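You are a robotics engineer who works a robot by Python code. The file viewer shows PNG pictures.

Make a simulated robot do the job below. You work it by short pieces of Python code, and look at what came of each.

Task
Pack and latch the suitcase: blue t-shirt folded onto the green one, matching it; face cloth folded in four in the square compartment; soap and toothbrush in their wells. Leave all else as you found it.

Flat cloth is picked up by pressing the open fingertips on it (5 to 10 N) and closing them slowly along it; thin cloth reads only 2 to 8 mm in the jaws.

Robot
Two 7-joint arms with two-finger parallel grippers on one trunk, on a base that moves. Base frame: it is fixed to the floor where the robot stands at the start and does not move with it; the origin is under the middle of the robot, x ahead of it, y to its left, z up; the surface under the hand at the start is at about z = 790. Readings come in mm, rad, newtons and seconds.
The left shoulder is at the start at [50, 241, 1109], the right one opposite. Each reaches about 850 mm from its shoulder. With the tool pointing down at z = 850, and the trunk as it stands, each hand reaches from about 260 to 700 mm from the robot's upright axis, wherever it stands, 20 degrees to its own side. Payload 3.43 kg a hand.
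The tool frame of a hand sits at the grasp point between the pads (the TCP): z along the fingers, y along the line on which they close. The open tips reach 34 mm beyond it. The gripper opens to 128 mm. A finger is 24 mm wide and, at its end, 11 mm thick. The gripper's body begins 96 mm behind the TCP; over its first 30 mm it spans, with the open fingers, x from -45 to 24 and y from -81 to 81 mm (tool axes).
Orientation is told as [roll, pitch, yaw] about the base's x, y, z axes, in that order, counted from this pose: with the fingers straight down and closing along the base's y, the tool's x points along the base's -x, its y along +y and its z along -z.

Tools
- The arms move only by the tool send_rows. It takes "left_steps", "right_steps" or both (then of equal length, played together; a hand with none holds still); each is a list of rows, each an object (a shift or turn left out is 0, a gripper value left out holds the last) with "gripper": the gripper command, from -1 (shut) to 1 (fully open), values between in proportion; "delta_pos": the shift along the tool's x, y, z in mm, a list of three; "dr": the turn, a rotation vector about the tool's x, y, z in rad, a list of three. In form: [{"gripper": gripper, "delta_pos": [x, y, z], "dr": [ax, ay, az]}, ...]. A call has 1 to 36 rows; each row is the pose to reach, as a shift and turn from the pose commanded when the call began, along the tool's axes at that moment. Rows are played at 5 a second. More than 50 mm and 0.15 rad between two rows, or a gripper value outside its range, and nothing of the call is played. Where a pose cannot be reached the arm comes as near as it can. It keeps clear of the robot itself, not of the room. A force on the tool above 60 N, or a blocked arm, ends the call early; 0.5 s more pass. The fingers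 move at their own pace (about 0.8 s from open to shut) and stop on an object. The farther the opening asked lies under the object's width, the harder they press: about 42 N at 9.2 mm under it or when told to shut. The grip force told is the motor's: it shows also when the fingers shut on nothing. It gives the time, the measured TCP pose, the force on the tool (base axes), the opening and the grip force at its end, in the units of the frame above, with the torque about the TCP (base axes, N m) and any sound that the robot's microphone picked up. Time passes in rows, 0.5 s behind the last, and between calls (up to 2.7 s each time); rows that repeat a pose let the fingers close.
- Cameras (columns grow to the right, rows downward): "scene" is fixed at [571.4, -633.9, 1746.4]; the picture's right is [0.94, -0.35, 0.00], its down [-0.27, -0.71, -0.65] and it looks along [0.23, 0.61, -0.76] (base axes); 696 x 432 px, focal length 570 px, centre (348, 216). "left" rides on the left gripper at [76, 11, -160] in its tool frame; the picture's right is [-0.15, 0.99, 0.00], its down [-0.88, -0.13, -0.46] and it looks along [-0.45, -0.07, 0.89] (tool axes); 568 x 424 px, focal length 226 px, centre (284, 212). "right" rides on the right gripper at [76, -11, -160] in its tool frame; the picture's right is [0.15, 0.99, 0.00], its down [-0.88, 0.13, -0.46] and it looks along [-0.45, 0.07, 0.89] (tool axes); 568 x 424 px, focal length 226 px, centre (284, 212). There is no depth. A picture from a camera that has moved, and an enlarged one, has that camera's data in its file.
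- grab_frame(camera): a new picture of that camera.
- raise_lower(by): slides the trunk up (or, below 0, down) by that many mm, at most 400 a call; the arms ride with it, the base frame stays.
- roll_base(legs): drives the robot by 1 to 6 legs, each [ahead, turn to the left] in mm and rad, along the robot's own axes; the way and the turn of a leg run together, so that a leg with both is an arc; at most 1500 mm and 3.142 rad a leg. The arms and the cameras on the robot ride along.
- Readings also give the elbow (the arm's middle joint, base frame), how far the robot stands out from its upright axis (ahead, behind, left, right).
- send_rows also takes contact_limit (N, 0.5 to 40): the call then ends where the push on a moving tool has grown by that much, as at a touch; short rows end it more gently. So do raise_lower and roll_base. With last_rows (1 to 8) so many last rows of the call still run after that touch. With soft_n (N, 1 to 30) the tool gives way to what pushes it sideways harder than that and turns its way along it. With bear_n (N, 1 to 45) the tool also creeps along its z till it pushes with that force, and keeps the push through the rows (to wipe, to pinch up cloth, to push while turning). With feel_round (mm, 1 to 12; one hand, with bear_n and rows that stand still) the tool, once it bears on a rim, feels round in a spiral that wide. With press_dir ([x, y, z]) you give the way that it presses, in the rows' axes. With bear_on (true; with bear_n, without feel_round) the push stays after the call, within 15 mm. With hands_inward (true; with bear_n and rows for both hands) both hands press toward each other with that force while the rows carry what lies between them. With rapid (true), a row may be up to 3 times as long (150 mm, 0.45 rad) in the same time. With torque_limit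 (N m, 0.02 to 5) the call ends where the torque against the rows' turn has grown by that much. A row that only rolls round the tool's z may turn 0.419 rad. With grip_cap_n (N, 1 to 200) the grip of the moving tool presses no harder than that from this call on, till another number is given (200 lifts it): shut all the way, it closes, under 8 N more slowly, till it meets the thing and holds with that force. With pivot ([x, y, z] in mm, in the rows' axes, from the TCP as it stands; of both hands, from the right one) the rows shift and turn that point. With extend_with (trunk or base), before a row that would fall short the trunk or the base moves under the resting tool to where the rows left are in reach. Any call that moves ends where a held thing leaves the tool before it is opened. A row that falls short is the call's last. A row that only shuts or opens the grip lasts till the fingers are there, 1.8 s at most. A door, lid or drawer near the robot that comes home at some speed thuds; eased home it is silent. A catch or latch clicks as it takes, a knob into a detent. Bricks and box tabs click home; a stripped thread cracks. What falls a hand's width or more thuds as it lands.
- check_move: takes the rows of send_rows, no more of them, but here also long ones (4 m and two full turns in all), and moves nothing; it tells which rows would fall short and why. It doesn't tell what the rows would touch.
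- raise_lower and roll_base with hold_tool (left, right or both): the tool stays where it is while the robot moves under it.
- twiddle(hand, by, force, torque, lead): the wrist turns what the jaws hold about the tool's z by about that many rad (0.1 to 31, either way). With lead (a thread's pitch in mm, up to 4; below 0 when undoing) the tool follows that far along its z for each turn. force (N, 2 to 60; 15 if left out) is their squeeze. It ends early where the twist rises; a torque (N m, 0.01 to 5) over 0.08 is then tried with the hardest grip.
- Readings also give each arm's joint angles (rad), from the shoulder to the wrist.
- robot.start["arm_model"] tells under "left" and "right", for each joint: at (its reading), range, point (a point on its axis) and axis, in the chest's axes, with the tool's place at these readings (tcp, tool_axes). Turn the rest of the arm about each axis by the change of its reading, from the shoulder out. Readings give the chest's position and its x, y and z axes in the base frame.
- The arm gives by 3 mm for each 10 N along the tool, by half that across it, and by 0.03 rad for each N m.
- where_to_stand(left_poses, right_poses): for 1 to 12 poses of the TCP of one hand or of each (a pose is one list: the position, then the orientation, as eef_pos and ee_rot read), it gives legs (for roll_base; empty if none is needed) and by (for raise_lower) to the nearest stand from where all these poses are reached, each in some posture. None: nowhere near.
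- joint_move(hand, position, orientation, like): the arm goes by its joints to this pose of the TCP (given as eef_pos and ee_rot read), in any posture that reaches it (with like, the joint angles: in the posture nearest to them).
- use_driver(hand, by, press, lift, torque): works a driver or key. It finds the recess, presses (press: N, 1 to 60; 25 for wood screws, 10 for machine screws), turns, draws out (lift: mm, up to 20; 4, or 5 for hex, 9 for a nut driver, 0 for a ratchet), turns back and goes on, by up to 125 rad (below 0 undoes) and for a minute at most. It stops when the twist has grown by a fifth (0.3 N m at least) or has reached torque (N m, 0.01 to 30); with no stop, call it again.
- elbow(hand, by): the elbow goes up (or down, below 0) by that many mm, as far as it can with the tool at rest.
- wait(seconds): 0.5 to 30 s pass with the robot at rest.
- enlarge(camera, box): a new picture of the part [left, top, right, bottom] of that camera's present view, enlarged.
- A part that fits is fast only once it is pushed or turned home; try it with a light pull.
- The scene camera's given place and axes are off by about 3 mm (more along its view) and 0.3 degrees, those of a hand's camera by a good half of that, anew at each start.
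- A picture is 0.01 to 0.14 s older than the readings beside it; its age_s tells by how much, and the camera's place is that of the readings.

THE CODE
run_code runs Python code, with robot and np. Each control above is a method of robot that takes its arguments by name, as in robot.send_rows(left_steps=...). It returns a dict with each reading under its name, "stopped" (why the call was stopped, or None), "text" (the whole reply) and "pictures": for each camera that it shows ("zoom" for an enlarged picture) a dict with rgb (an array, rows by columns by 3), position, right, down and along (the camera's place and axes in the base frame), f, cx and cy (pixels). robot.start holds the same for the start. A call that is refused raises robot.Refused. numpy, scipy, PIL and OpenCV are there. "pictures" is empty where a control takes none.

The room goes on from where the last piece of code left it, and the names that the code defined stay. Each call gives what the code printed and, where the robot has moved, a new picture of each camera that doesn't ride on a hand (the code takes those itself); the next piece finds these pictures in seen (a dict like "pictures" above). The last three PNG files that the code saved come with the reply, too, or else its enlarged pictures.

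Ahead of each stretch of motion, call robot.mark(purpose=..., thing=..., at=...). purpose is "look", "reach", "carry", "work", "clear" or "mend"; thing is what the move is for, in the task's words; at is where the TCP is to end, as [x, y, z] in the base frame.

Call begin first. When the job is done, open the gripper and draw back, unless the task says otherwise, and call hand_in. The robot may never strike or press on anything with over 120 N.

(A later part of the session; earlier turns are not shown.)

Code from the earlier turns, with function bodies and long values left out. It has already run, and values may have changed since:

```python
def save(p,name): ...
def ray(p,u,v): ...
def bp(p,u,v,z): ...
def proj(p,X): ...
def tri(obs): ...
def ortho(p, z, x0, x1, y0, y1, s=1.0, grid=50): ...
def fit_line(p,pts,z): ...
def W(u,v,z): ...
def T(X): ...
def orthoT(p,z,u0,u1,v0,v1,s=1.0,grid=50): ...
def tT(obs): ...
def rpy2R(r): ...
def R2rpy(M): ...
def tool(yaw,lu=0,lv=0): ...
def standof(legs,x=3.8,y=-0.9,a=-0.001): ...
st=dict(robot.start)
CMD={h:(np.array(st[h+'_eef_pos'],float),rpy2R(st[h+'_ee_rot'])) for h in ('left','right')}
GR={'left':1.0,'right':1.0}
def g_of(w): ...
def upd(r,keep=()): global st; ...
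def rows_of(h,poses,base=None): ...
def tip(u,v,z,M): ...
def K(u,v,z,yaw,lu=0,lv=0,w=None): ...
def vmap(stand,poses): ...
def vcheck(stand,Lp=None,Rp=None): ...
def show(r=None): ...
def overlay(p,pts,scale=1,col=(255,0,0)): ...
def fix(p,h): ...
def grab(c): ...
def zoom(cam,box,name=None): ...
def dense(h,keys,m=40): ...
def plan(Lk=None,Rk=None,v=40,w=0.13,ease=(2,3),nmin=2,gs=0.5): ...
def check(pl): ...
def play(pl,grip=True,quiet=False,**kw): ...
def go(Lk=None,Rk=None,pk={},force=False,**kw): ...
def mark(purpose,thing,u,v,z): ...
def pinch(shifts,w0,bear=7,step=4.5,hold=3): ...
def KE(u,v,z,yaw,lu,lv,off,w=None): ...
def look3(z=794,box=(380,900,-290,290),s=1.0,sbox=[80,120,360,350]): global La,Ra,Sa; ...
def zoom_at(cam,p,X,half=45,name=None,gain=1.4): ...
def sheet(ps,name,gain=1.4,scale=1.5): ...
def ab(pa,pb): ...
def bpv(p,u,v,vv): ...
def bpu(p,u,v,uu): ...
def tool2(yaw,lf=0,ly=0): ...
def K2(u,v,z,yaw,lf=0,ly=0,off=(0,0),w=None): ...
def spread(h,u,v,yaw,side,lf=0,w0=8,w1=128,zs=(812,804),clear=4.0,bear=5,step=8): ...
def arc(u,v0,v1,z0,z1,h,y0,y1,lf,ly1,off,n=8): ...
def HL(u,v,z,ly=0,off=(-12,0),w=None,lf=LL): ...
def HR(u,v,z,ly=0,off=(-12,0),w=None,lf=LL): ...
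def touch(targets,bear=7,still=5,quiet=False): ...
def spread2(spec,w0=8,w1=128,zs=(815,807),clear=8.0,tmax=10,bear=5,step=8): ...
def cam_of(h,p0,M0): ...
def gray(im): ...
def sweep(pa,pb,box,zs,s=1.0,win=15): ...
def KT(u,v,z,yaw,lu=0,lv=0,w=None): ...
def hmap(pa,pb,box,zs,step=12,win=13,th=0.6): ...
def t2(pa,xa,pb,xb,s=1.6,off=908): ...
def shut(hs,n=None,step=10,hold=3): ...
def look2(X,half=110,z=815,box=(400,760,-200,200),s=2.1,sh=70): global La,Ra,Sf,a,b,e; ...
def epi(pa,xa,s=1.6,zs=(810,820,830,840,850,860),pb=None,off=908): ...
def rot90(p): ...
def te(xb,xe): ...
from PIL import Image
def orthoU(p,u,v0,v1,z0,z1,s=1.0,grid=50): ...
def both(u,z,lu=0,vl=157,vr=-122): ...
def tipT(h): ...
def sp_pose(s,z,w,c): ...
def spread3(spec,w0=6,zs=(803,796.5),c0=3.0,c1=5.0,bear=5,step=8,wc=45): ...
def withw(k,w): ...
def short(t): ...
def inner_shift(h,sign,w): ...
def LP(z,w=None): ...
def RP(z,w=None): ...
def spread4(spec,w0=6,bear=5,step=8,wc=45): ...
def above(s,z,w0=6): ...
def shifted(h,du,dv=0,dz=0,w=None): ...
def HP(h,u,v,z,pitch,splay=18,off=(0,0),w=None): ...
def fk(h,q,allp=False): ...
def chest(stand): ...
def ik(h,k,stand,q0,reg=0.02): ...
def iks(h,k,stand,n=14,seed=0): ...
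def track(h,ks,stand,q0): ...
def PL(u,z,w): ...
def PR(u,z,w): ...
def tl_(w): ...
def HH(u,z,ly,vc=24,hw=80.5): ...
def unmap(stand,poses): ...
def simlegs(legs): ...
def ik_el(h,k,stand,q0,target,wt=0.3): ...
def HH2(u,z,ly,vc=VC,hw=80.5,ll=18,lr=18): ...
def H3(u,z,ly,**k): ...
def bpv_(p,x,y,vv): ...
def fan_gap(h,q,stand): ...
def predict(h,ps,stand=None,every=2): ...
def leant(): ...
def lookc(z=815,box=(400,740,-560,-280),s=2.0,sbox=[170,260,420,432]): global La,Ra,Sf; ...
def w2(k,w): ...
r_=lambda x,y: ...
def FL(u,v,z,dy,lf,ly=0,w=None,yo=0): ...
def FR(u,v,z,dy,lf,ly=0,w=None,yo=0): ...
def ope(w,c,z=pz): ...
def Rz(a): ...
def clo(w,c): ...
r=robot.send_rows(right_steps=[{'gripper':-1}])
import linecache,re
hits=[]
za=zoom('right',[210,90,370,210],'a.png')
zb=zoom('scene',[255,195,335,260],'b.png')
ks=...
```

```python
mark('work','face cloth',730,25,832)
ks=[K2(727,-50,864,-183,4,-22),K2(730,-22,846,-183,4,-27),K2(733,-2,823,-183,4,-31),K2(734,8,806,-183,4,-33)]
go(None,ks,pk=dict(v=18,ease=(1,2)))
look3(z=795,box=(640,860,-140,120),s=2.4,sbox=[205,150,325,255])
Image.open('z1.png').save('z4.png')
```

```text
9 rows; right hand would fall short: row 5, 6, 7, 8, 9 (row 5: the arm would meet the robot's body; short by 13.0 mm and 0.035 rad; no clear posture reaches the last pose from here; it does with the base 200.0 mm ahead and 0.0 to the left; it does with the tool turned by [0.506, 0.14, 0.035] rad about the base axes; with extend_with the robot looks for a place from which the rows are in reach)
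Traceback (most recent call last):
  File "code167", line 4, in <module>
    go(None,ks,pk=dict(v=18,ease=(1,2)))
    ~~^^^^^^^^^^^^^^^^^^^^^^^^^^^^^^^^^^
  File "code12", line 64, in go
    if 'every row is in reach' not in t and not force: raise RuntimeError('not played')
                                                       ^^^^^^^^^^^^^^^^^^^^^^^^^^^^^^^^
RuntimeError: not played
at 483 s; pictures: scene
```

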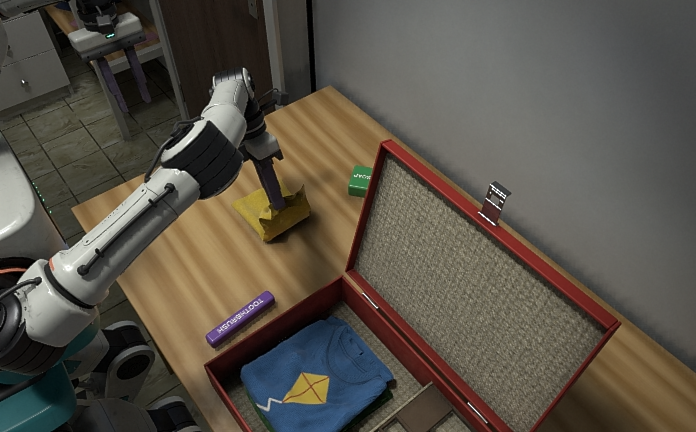

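```python
for ly,lf in [(-25,0),(-20,0),(-20,4),(-17,0),(-15,0),(-12,0)]:
    ks=[K2(727,-50,864,-183,2,min(-17,ly) if ly<-17 else (ly-17)/2),K2(730,-22,846,-183,lf,ly),K2(733,-2,823,-183,lf,ly),K2(734,8,806,-183,lf,ly)]
    print(ly,lf,check(plan(None,ks,v=18,ease=(1,2)))[:150])
```

```text
-25 0 right hand would fall short: row 5, 6, 7, 8, 9 (row 5: the arm would meet the robot's body; short by 8.0 mm and 0.0 rad; no clear posture reaches the 
-20 0 right hand would fall short: row 6, 7, 8 (row 6: the arm would meet the robot's body; short by 9.0 mm and 0.0 rad; no clear posture reaches the last p
-20 4 right hand would fall short: row 8 (row 8: the arm would meet the robot's body; short by 6.0 mm and 0.0 rad; the last pose is in reach with the trunk 
-17 0 right hand would fall short: row 7, 8 (row 7: the arm would meet the robot's body; short by 12.0 mm and 0.0 rad; the last pose is in reach with the tr
-15 0 every row is in reach
-12 0 every row is in reach
at 483 s; pictures: scene
```

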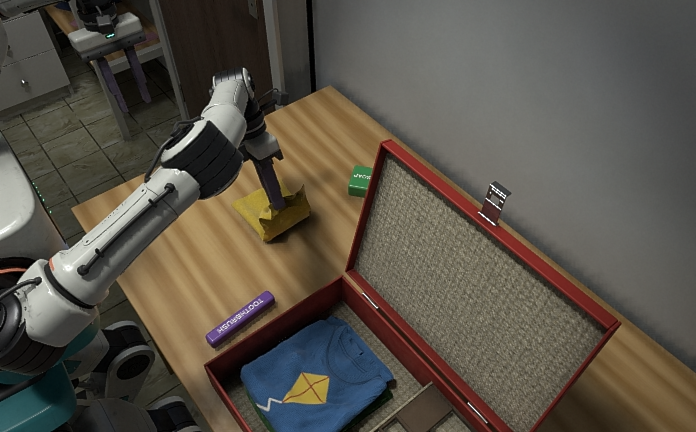

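```python
ks=[K2(727,-50,864,-183,4,-18),K2(730,-22,846,-183,4,-18),K2(733,-2,823,-183,4,-17.5),K2(734,8,806,-183,4,-17)]
mark('work','face cloth',732,18,838)
go(None,ks,pk=dict(v=18,ease=(1,2)))
look3(z=795,box=(640,860,-140,120),s=2.4,sbox=[205,150,325,255])
Image.open('z1.png').save('z4.png')
```

```text
8 rows; every row is in reach
t 484.9 stopped None base [203.6 -10.9] -0.6 chest z 1112.4
  left tip [599.6 260.1 976.4] z [0.01, -0.17, -0.98] y [-1.0, 0.0, -0.01] w 40.9 gf 0.1 F [ 0.2  0.4 -1.2] elb [ 394.8  507.  1145. ] q [1.77, 1.15, -1.38, 1.95, -1.24, 1.75, -0.7]
  right tip [734.2   7.5 806.5] z [0.05, -0.3, -0.95] y [-0.07, -0.95, 0.29] w 4.5 gf 7.9 F [-0.2  0.8 -0.4] elb [ 539.8 -140.8 1136. ] q [1.69, -0.31, -2.08, 0.76, -1.3, 1.52, 1.06]
at 485 s; pictures: scene, o2.png, o3.png, z4.png
```

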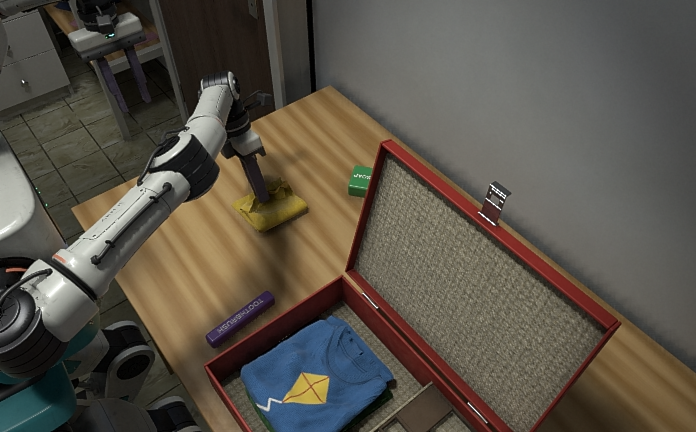

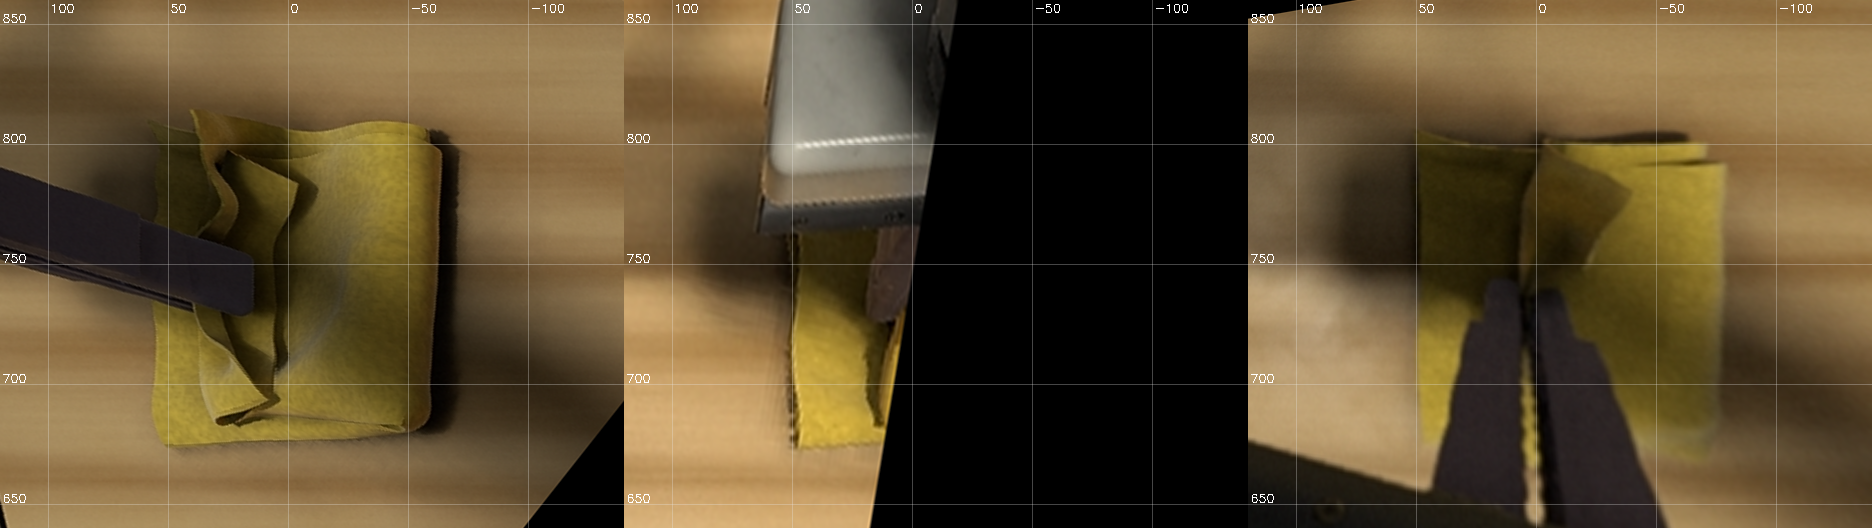

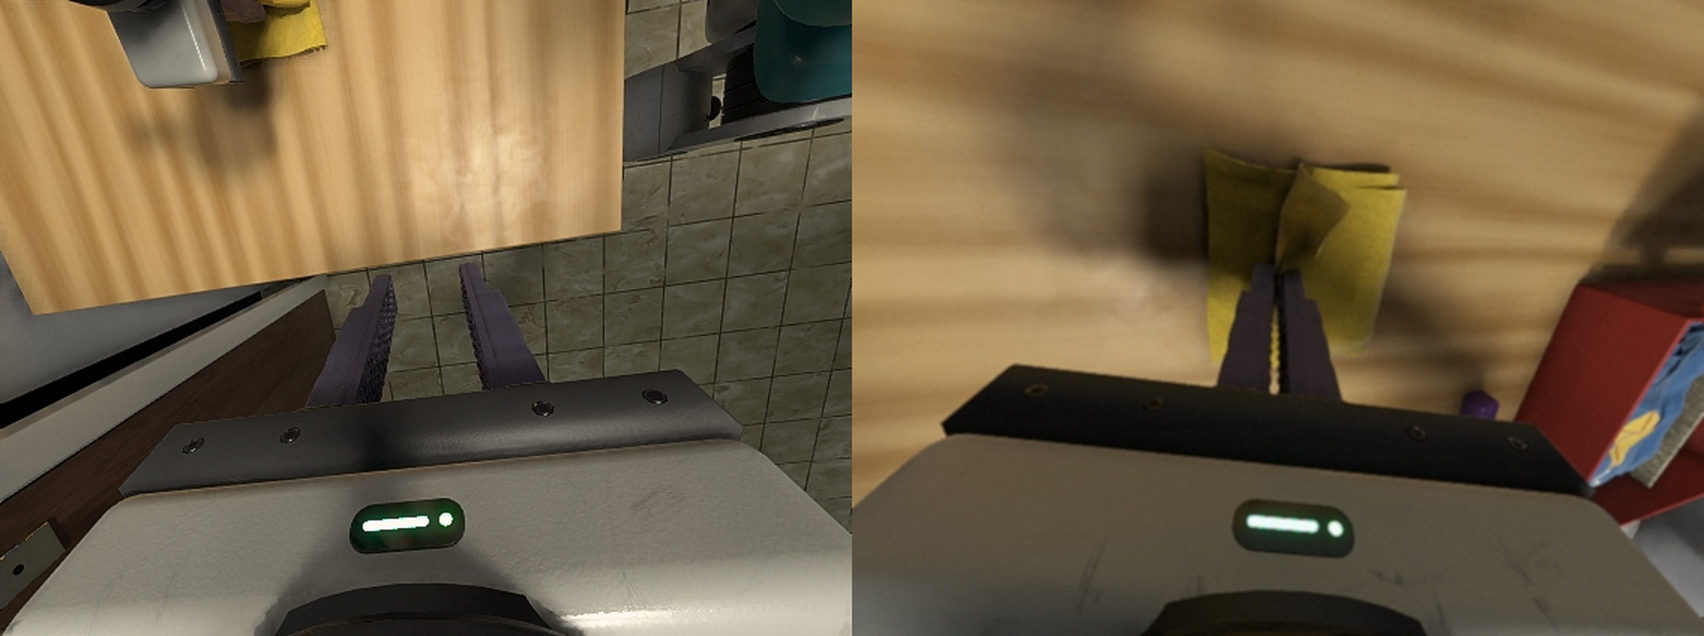

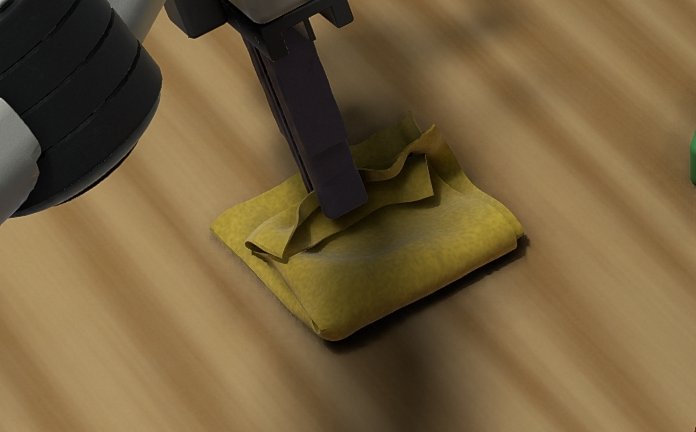

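```python
p0,M0=CMD['right']; ou,ov,oz=T(p0+M0@np.array([0,2.25,34.])); print(ou,ov,oz)
def rel(w,dv,dz,ly): return K2(ou,ov+dv,oz+dz,-183,4,ly,(0,w/2))
ws=[12,21,30,38,38]; ps=[]
for i,(w,dz,ly) in enumerate(zip(ws,[1,4,9,15,20],[-16,-14,-12,-10,-8])):
    k_=rel(ws[i-1] if i else 4.5,-1*i/2,dz,ly); ps.append((k_[0],k_[1],g_of(w)))
mark('clear','face cloth',733,26,860)
print(robot.check_move(right_steps=rows_of('right',ps))['text'])
r=play({'right':ps})
look3(z=795,box=(640,860,-140,120),s=2.4,sbox=[205,150,325,255])
Image.open('z1.png').save('z4.png')
```

```text
733.8415640166136 5.853664719870543 806.6562338793755
every row is in reach
t 486.5 stopped None base [203.6 -10.9] -0.6 chest z 1112.4
  left tip [599.6 260.2 976.2] z [0.01, -0.17, -0.98] y [-1.0, -0.0, -0.01] w 40.9 gf 0.1 F [ 0.1  0.1 -1.3] elb [ 394.8  507.  1145. ] q [1.77, 1.15, -1.38, 1.95, -1.24, 1.75, -0.7]
  right tip [734.9  23.5 824.7] z [0.06, -0.14, -0.99] y [-0.07, -0.99, 0.13] w 37.4 gf 0.0 F [ 0.9 -0.2  0.4] elb [ 548.8 -178.3 1158. ] q [1.75, -0.18, -2.0, 0.94, -1.27, 1.4, 1.1]
at 486 s; pictures: scene, o2.png, o3.png, z4.png
```

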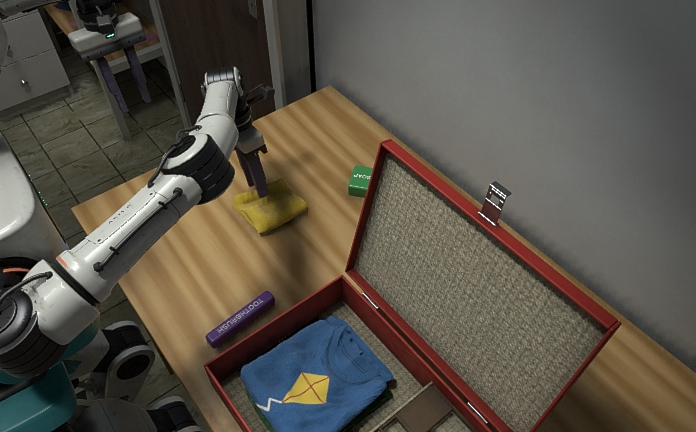

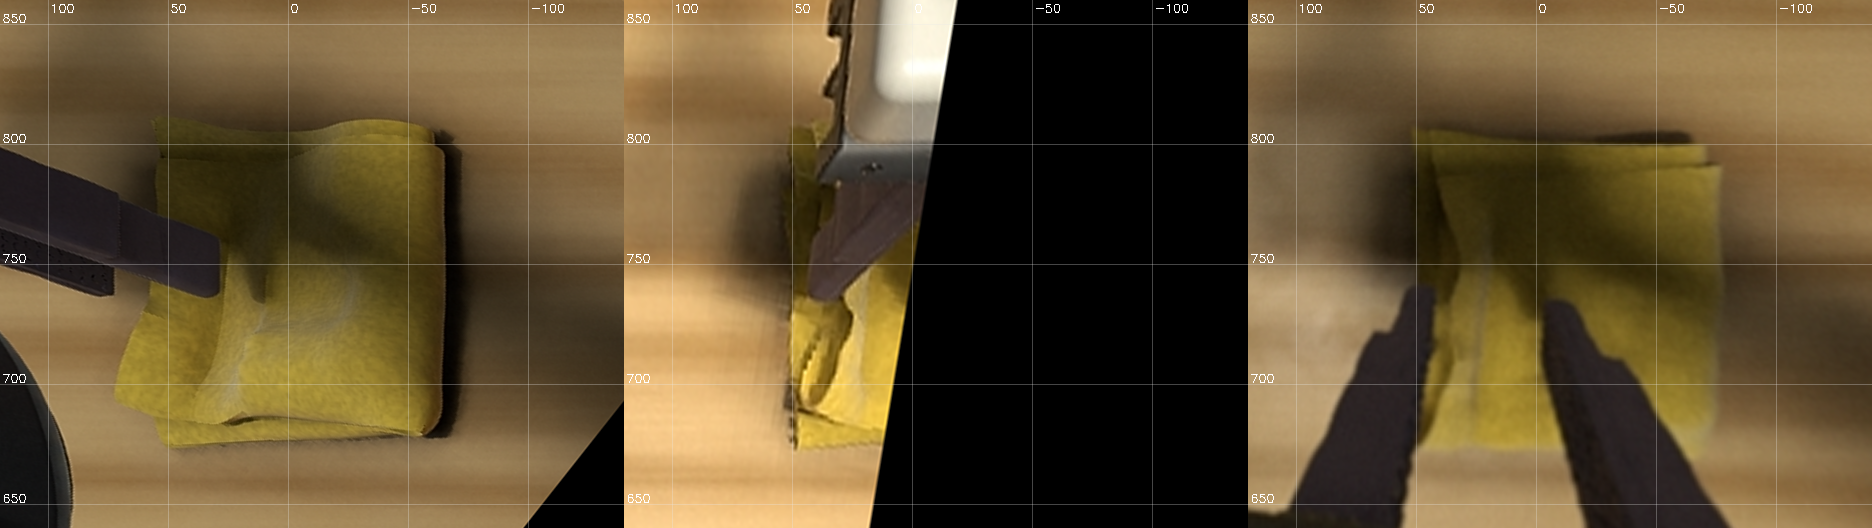

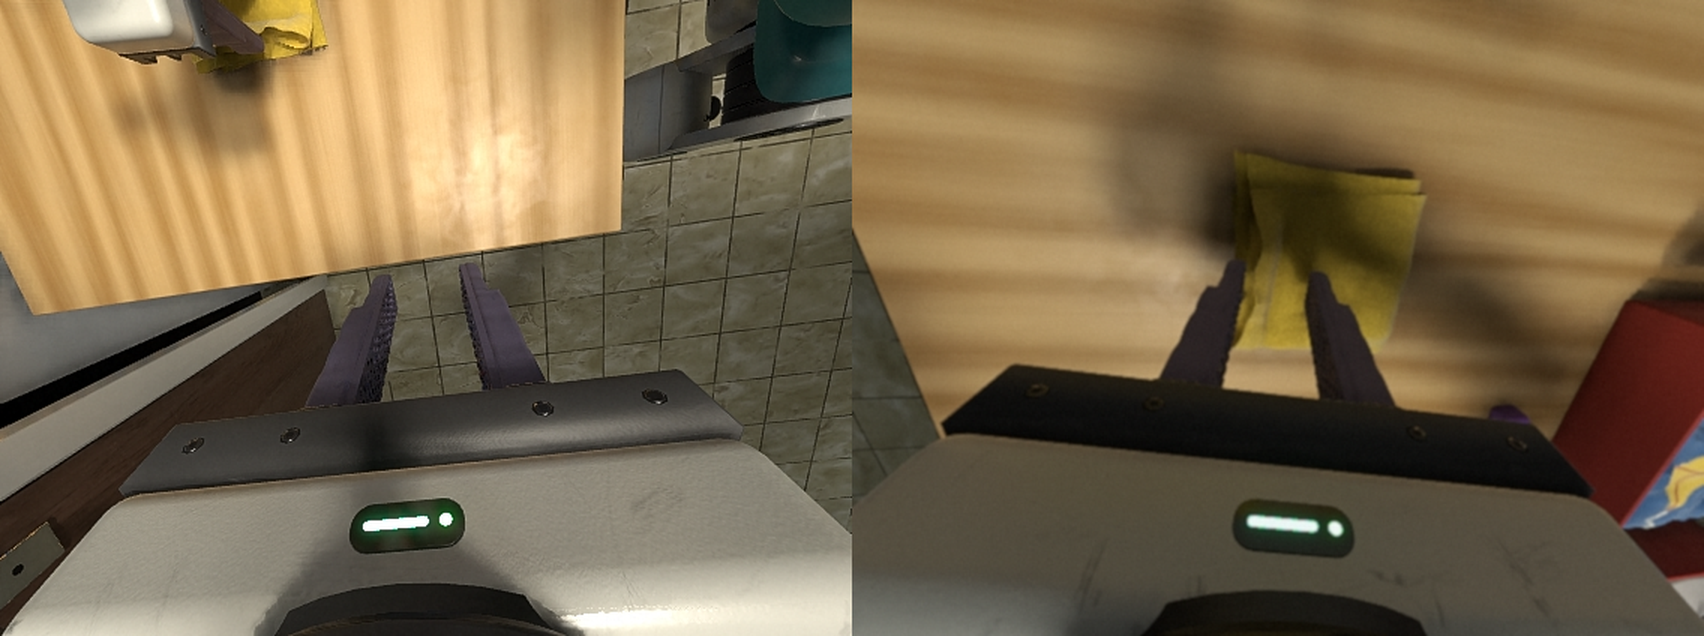

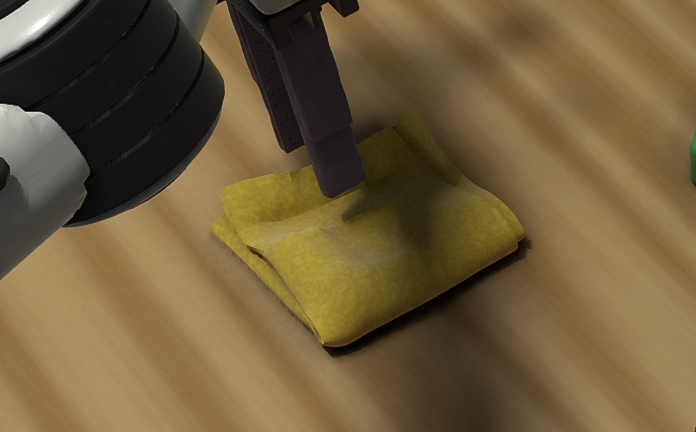

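```python
mark('work','face cloth',716,48,827)
go(None,[K2(722,25,818,-183,1,-4),K2(717,33,808,-183,0,-1),K2(716,43,801,-183,0,1)],pk=dict(v=14,ease=(1,1)),quiet=True)
touch({'right':[K2(716,48,796,-183,0,2),K2(716,50,793,-183,0,2)]},bear=7,still=3)
look3(z=795,box=(640,860,-140,120),s=2.4,sbox=[205,150,325,255])
Image.open('z1.png').save('z4.png')
```

```text
4 rows; every row is in reach
t 489.0 stopped None base [203.6 -10.9] -0.6 chest z 1112.4
  left tip [599.2 260.1 976.4] z [0.01, -0.17, -0.98] y [-1.0, 0.0, -0.01] w 40.9 gf 0.1 F [ 0.3  0.7 -1.2] elb [ 394.8  507.  1145. ] q [1.77, 1.15, -1.38, 1.95, -1.24, 1.75, -0.7]
  right tip [716.7  49.6 794.4] z [0.0, 0.04, -1.0] y [-0.06, -1.0, -0.04] w 37.8 gf 0.3 F [ 1.4 -2.8  7.4] elb [ 555.4 -203.5 1138. ] q [1.68, -0.1, -1.95, 1.02, -1.25, 1.27, 1.1]
  > left_mean force: [0.13, 0.73, -1.24]
  > right_mean force: [1.74, -1.51, 4.9]
at 489 s; pictures: scene, o2.png, o3.png, z4.png
```

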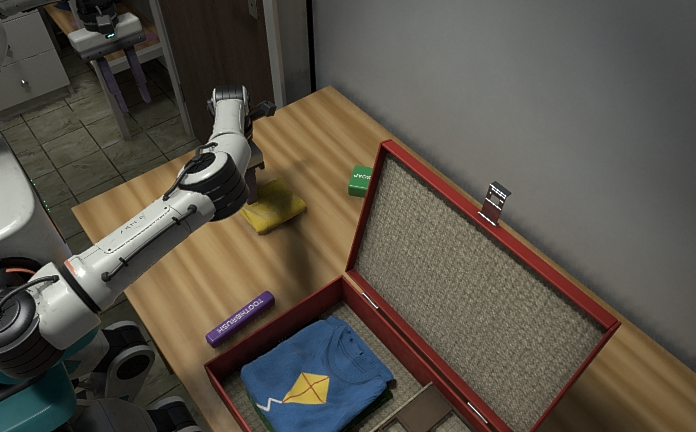

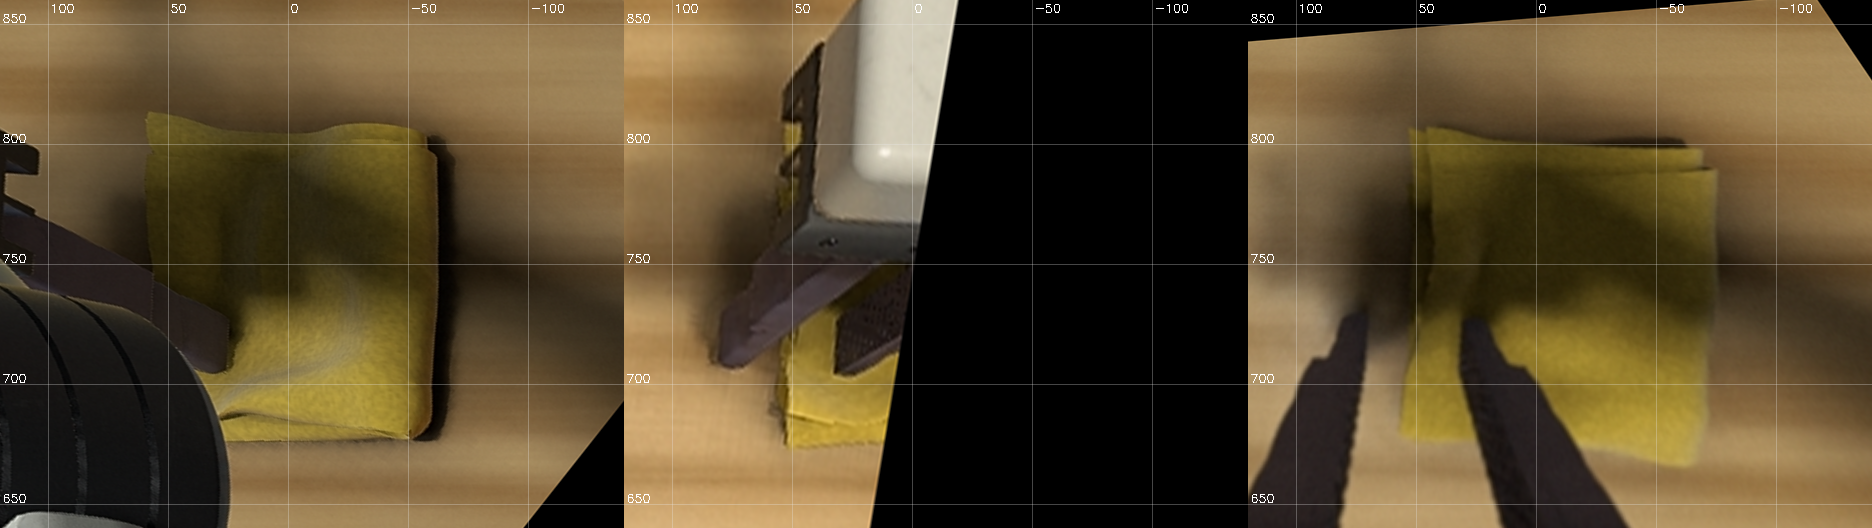

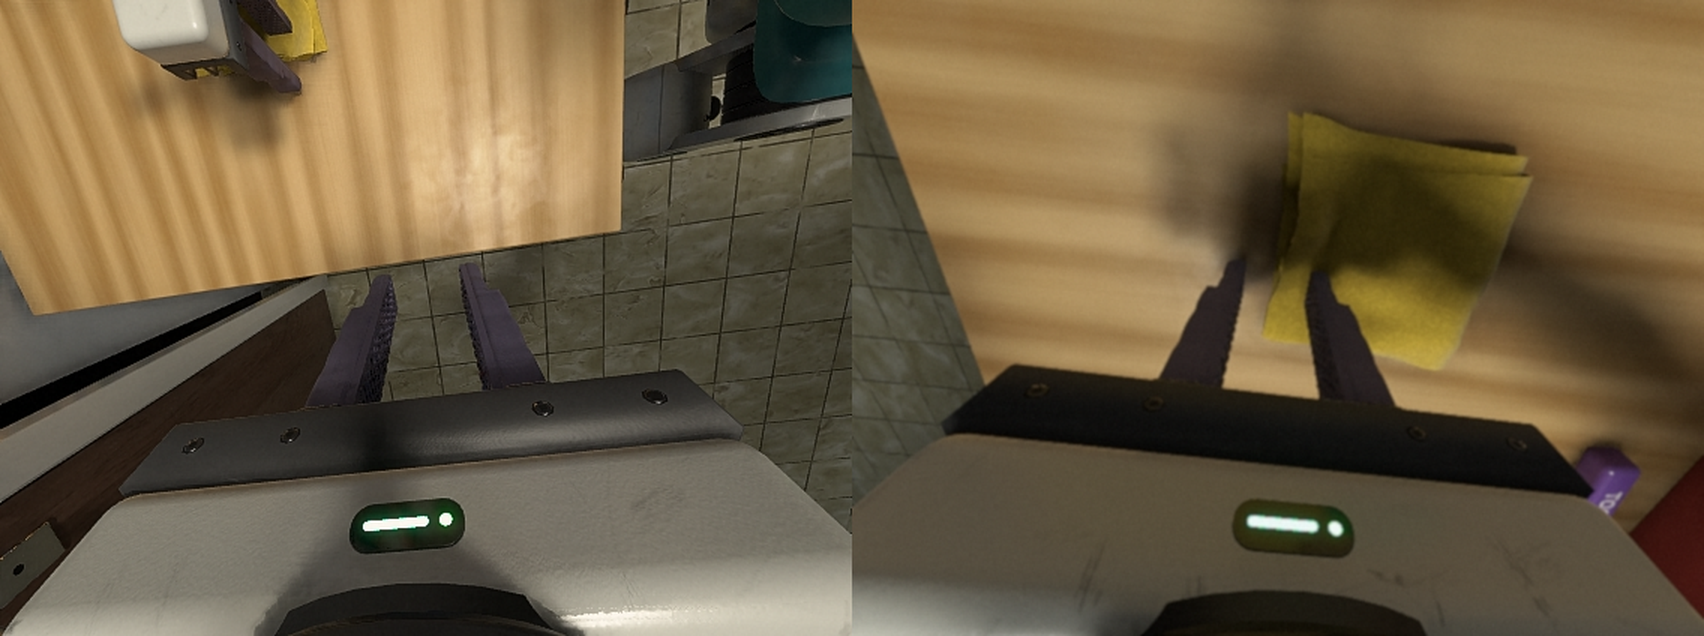

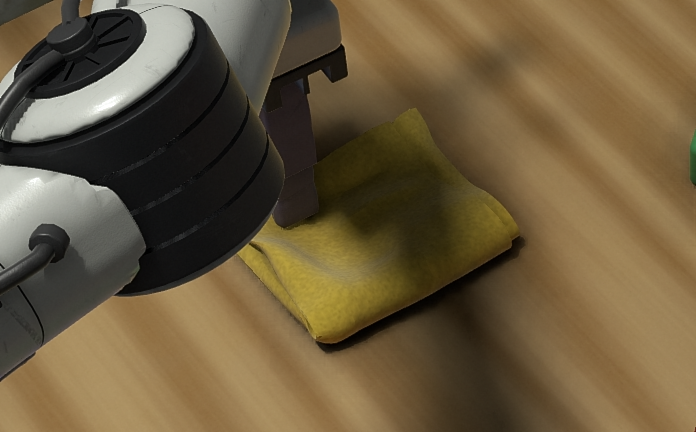

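```python
mark('reach','face cloth',737,-62,828)
t0=np.degrees(np.arcsin(2.2/(37.8+11)))
go(None,[K2(717,48,812,-183,0,2),K2(724,15,828,-183,0,2),K2(734,-45,828,-183,0,t0),K2(737,-62,816,-183,0,t0),K2(737,-63,803,-183,0,t0)],pk=dict(v=28,ease=(1,2)),quiet=True)
touch({'right':[K2(737,-63,796,-183,0,t0),K2(737,-63,792,-183,0,t0)]},bear=7,still=4)
look3(z=795,box=(640,860,-140,120),s=2.4,sbox=[215,160,335,265])
Image.open('z1.png').save('z4.png')
```

```text
7 rows; every row is in reach
t 492.2 stopped None base [203.6 -10.9] -0.6 chest z 1112.4
  left tip [599.1 260.1 976.4] z [0.01, -0.17, -0.98] y [-1.0, 0.0, -0.01] w 40.9 gf 0.1 F [0.6 0.5 0. ] elb [ 394.8  507.  1145. ] q [1.77, 1.15, -1.38, 1.95, -1.24, 1.75, -0.7]
  right tip [737.5 -62.7 792.1] z [0.0, 0.05, -1.0] y [-0.05, -1.0, -0.05] w 37.4 gf 0.0 F [-2.  -1.7  7.4] elb [ 554.4 -298.7 1145. ] q [1.7, 0.21, -1.96, 1.24, -1.29, 1.23, 1.0]
  > left_mean force: [0.34, 0.72, -0.14]
  > right_mean force: [-0.71, -2.46, 8.15]
at 492 s; pictures: scene, o2.png, o3.png, z4.png
```

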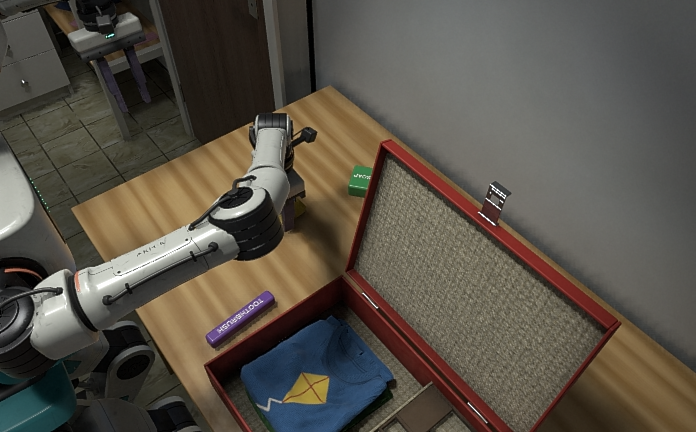

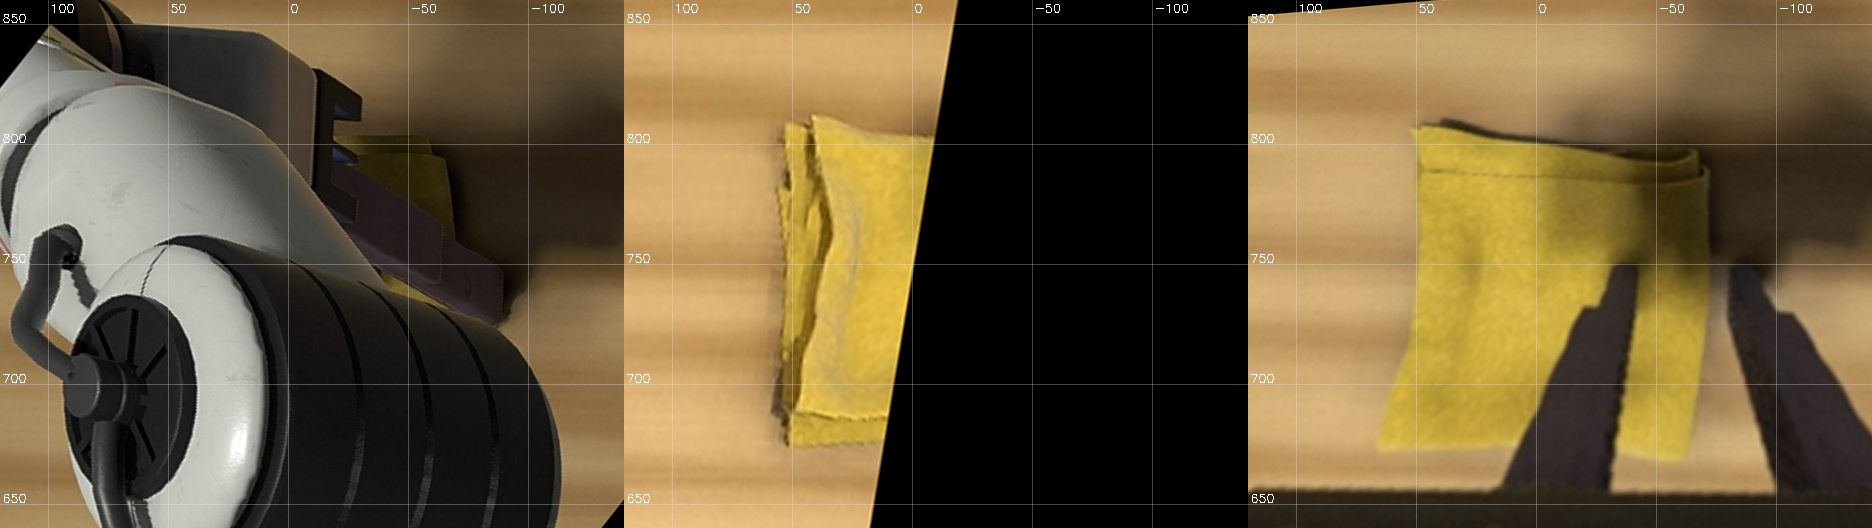

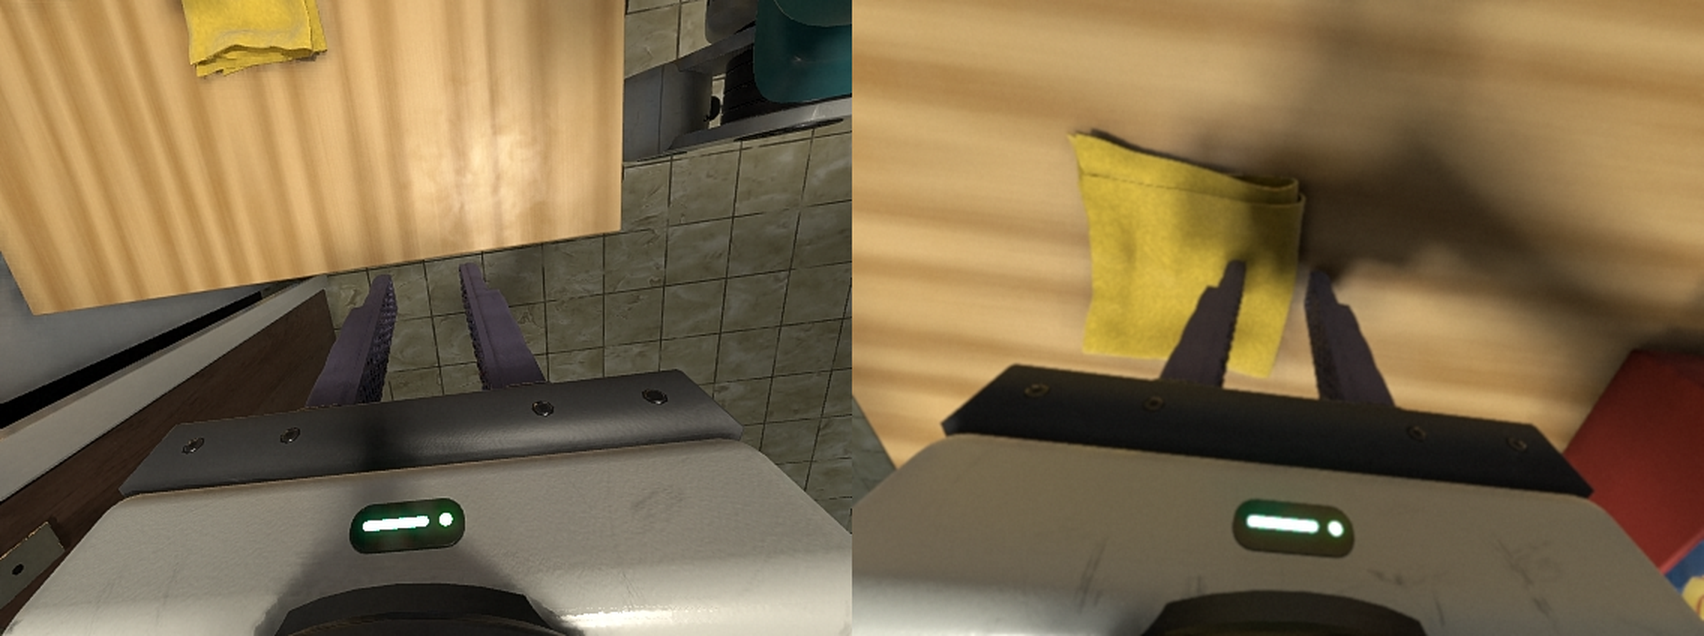

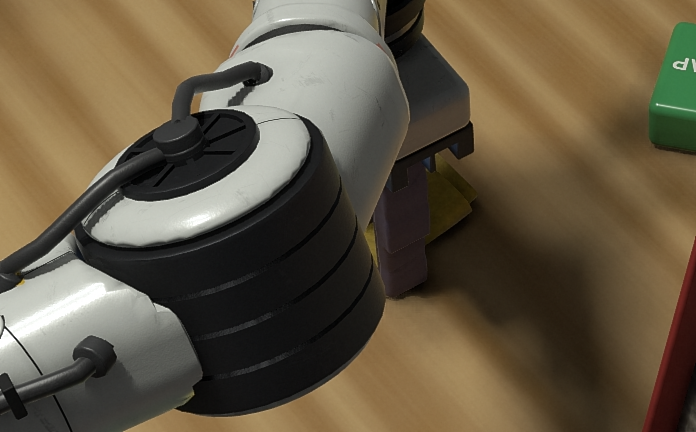

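```python
p0,M0=CMD['right']
iu,iv,iz=T(p0+M0@np.array([0,-18.7,34.])); print(iu,iv,iz,T(M0[:,1]*100))
def clo(w,c): return K2(iu,iv,iz,-183,0,np.degrees(np.arcsin(c/(w+11))),(0,-w/2))
ws=[32,27,22.5,18,18]; ps=[]
for i,w in enumerate(ws):
    wl=(w+(ws[i-1] if i else 37.4))/2
    k_=clo(wl,1.9); ps.append((k_[0],k_[1],g_of(w)))
mark('work','face cloth',737,-48,827)
r=robot.send_rows(right_steps=rows_of('right',ps),bear_n=8); GR['right']=g_of(18); upd(r,keep=['left']); show(r)
za=zoom('right',[210,90,370,210],'a.png')
zb=zoom('scene',[255,185,335,250],'b.png')
sheet([za,zb],'s.png',1.6,1.3)
La=grab('left'); Image.fromarray(orthoT(La,793,640,860,-60,120,2)).save('o2.png')
```

```text
738.4145219559178 -44.074482928960315 793.0161887094148 [ -4.9 -99.8  -4.7]
t 493.6 stopped None base [203.6 -10.9] -0.6 chest z 1112.3
  left tip [599.2 260.2 976.4] z [0.01, -0.17, -0.98] y [-1.0, 0.0, -0.01] w 40.9 gf 0.1 F [ 0.7  1.2 -1. ] elb [ 394.8  507.  1145. ] q [1.77, 1.15, -1.38, 1.95, -1.24, 1.75, -0.7]
  right tip [738.4 -53.3 792.6] z [0.01, 0.06, -1.0] y [-0.05, -1.0, -0.06] w 18.2 gf 1.0 F [ 1.  -2.6  6.4] elb [ 555.3 -295.8 1143. ] q [1.7, 0.2, -1.96, 1.23, -1.29, 1.22, 1.0]
at 494 s; pictures: scene, b.png, s.png, o2.png
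```

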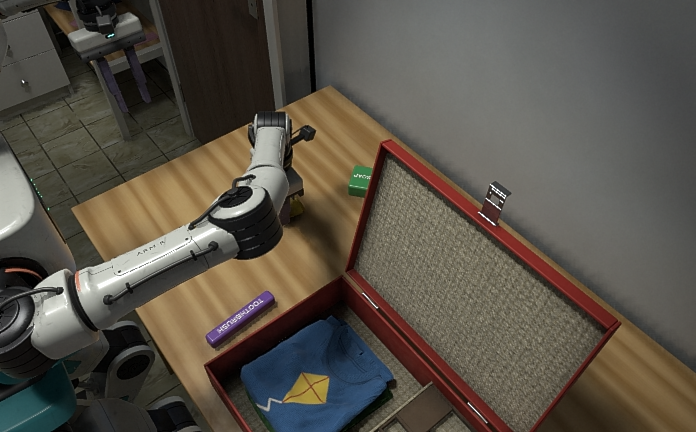

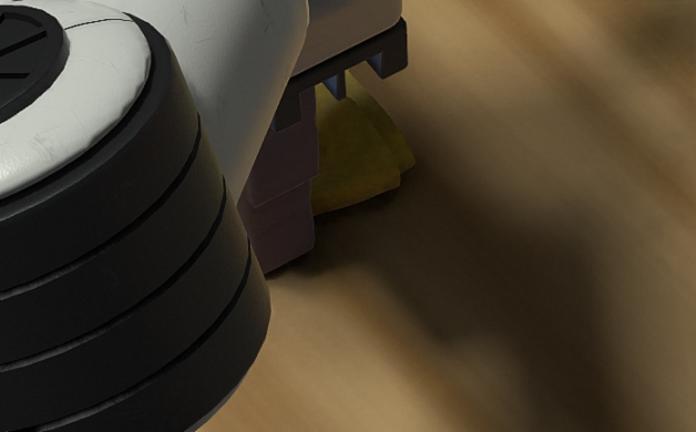

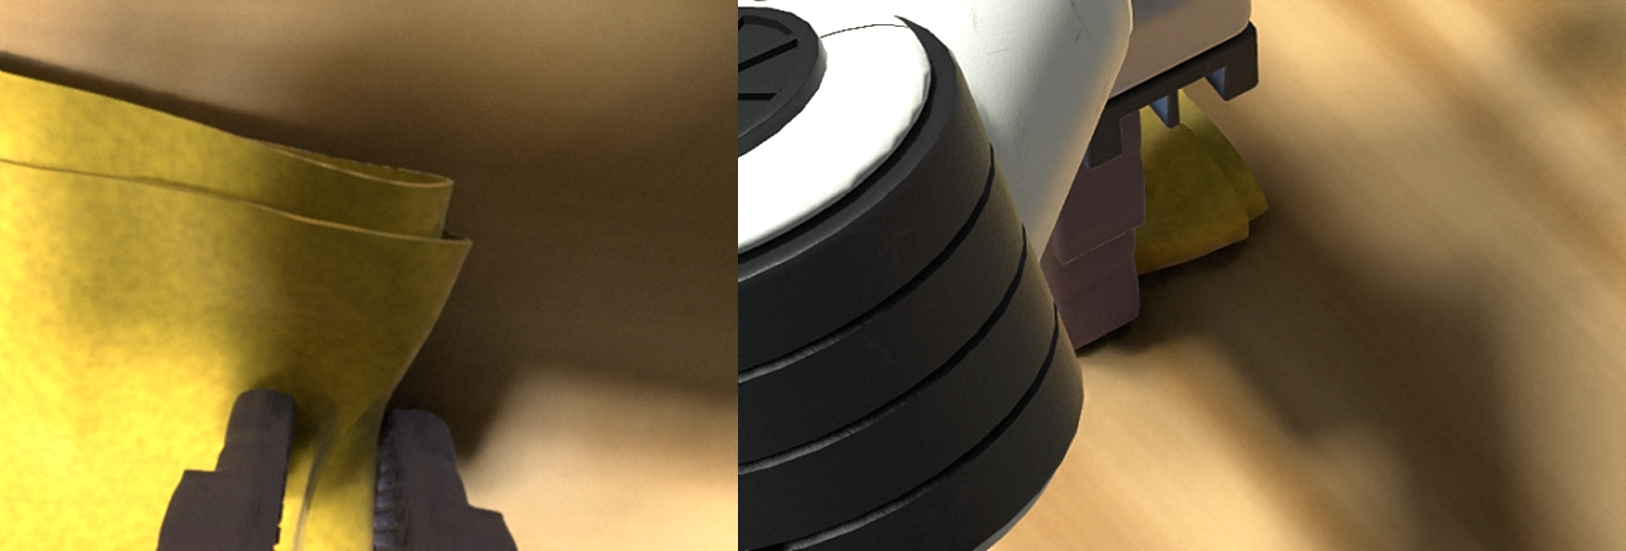

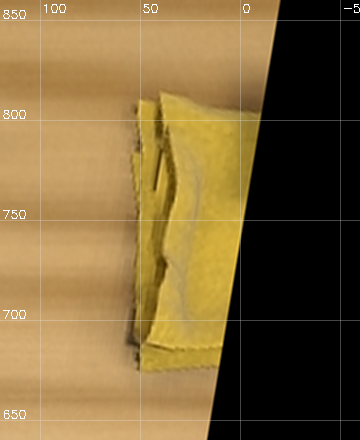

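```python
p0,M0=CMD['right']
iu,iv,iz=T(p0+M0@np.array([0,-9.1,34.])); print(iu,iv,iz)
ws=[13.5,9,4.5,0,0,0,0]; ps=[]
for i,w in enumerate(ws):
    wl=max(6,(w+(ws[i-1] if i else 18.2))/2)
    k_=clo(wl,1.8); ps.append((k_[0],k_[1],g_of(w)))
r=robot.send_rows(right_steps=rows_of('right',ps),bear_n=8); GR['right']=-1.0; upd(r,keep=['left']); show(r)
za=zoom('right',[210,90,370,210],'a.png')
zb=zoom('scene',[255,185,335,250],'b.png')
sheet([za,zb],'s.png',1.6,1.3)
La=grab('left'); Image.fromarray(orthoT(La,793,640,860,-60,120,2)).save('o2.png')
```

```text
738.8406915217977 -44.18721157550829 793.1629499627835
t 495.2 stopped None base [203.6 -10.9] -0.6 chest z 1112.4
  left tip [599.1 260.1 976.6] z [0.01, -0.17, -0.98] y [-1.0, 0.0, -0.01] w 40.9 gf 0.0 F [ 0.3  1.  -0.7] elb [ 394.8  507.  1145. ] q [1.77, 1.15, -1.38, 1.95, -1.24, 1.75, -0.7]
  right tip [738.6 -47.8 792.8] z [0.01, 0.11, -0.99] y [-0.06, -0.99, -0.11] w 8.4 gf 17.5 F [ 0.5 -2.8  7.5] elb [ 554.8 -300.9 1140. ] q [1.68, 0.22, -1.94, 1.23, -1.28, 1.2, 0.99]
  > left_mean force: [-0.02, 1.0, -0.71]
  > right_mean force: [1.2, -2.68, 7.19]
at 495 s; pictures: scene, b.png, s.png, o2.png
```

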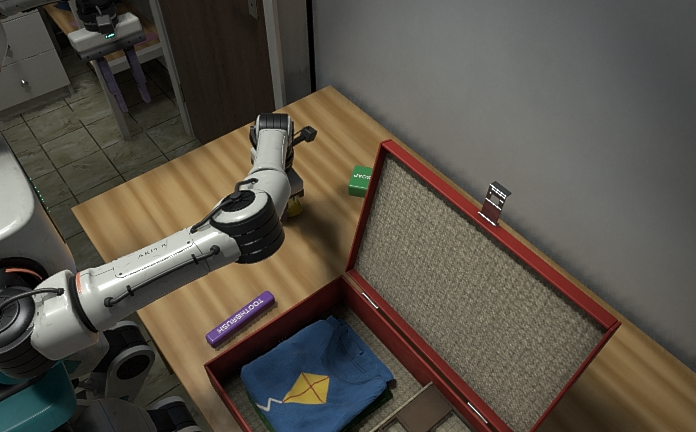

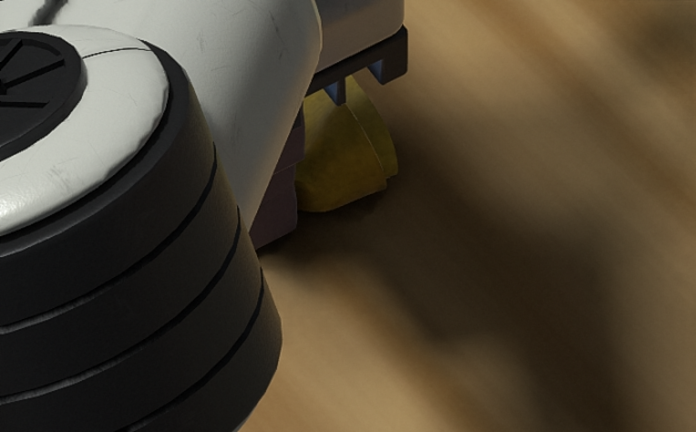

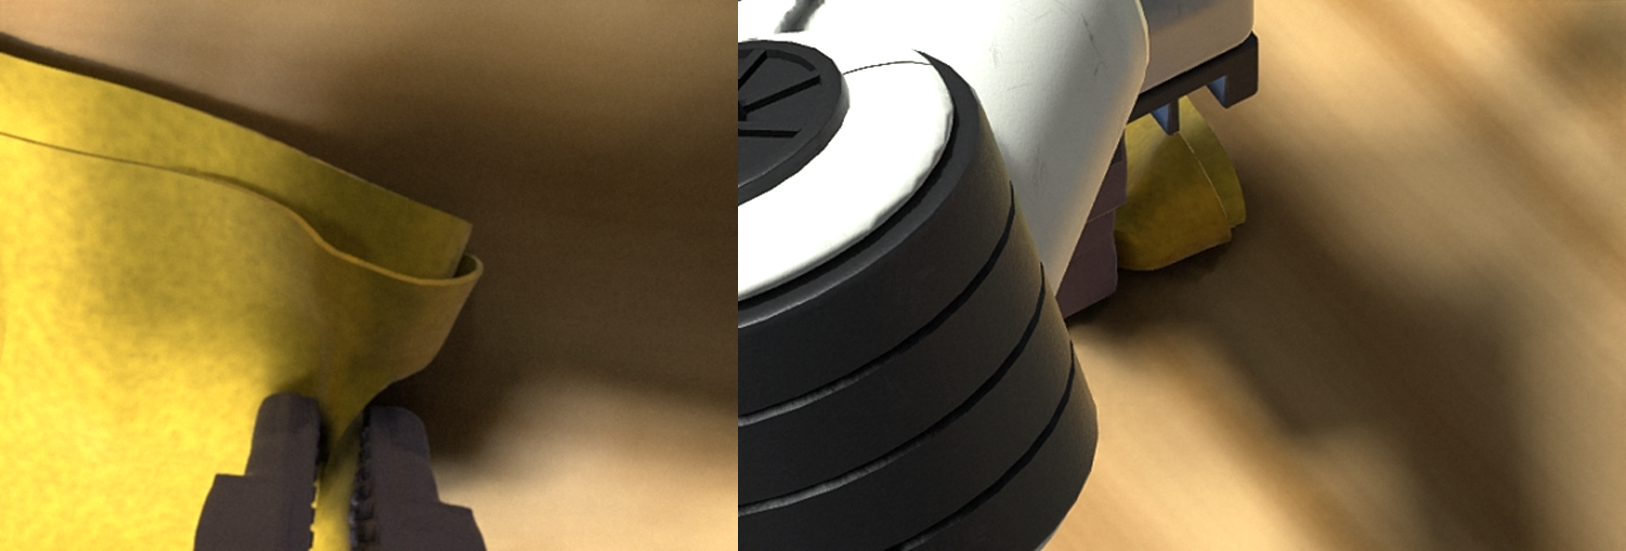

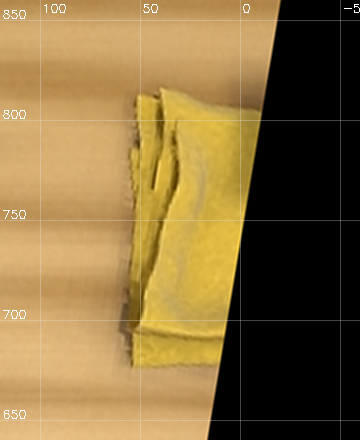

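```python
kA=[K2(738,-52,812,-183,0,5),K2(732,-66,860,-180,0,3),K2(705,-105,930,-170,0,0),K2(650,-175,990,-153,0,0)]
kB=[K2(550,-320,1005,-128,0,0),K2(450,-490,1005,-104,0,3),K2(400,-598,992,-93,0,6),K2(392,-624,950,-90,0,8)]
kC=[K2(430,-624,935,-90,0,10),K2(480,-624,895,-90,0,12),K2(520,-624,850,-90,0,12),K2(545,-624,815,-90,0,12),K2(550,-624,803,-90,0,12)]
pl=plan(None,kA+kB+kC,v=40); print(len(pl['right']),check(pl))
for x in predict('right',pl['right'],every=2): print(x)
```

```text
29 right hand would fall short: row 16, 17, 18, 19, 20, 21, 22, 23, 24, 25, 26 (row 16: joint 1, 6 at its end (1 is at the shoulder); short by 32.0 mm and 0.07 rad; another posture of the arm reaches the last pose; with extend_with the robot looks for a place from which the rows are in reach)
([556.0, -303.0, 1149.0], 346, 0)
([547.0, -315.0, 1184.0], 343, 0)
([527.0, -348.0, 1219.0], 333, 0)
([495.0, -400.0, 1237.0], 307, 0)
([451.0, -459.0, 1231.0], 255, 0)
([397.0, -509.0, 1209.0], 182, 0)
([337.0, -545.0, 1175.0], 107, 0)
([272.0, -560.0, 1155.0], 55, 2)
([281.0, -555.0, 1179.0], 71, 62)
([283.0, -558.0, 1158.0], 62, 115)
([289.0, -559.0, 1148.0], 61, 118)
([285.0, -560.0, 1139.0], 56, 59)
([259.0, -563.0, 1100.0], 40, 0)
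([303.0, -558.0, 1141.0], 67, 0)
([325.0, -552.0, 1147.0], 85, 0)
([325.0, -552.0, 1147.0], 85, 0)
at 495 s; pictures: scene
```

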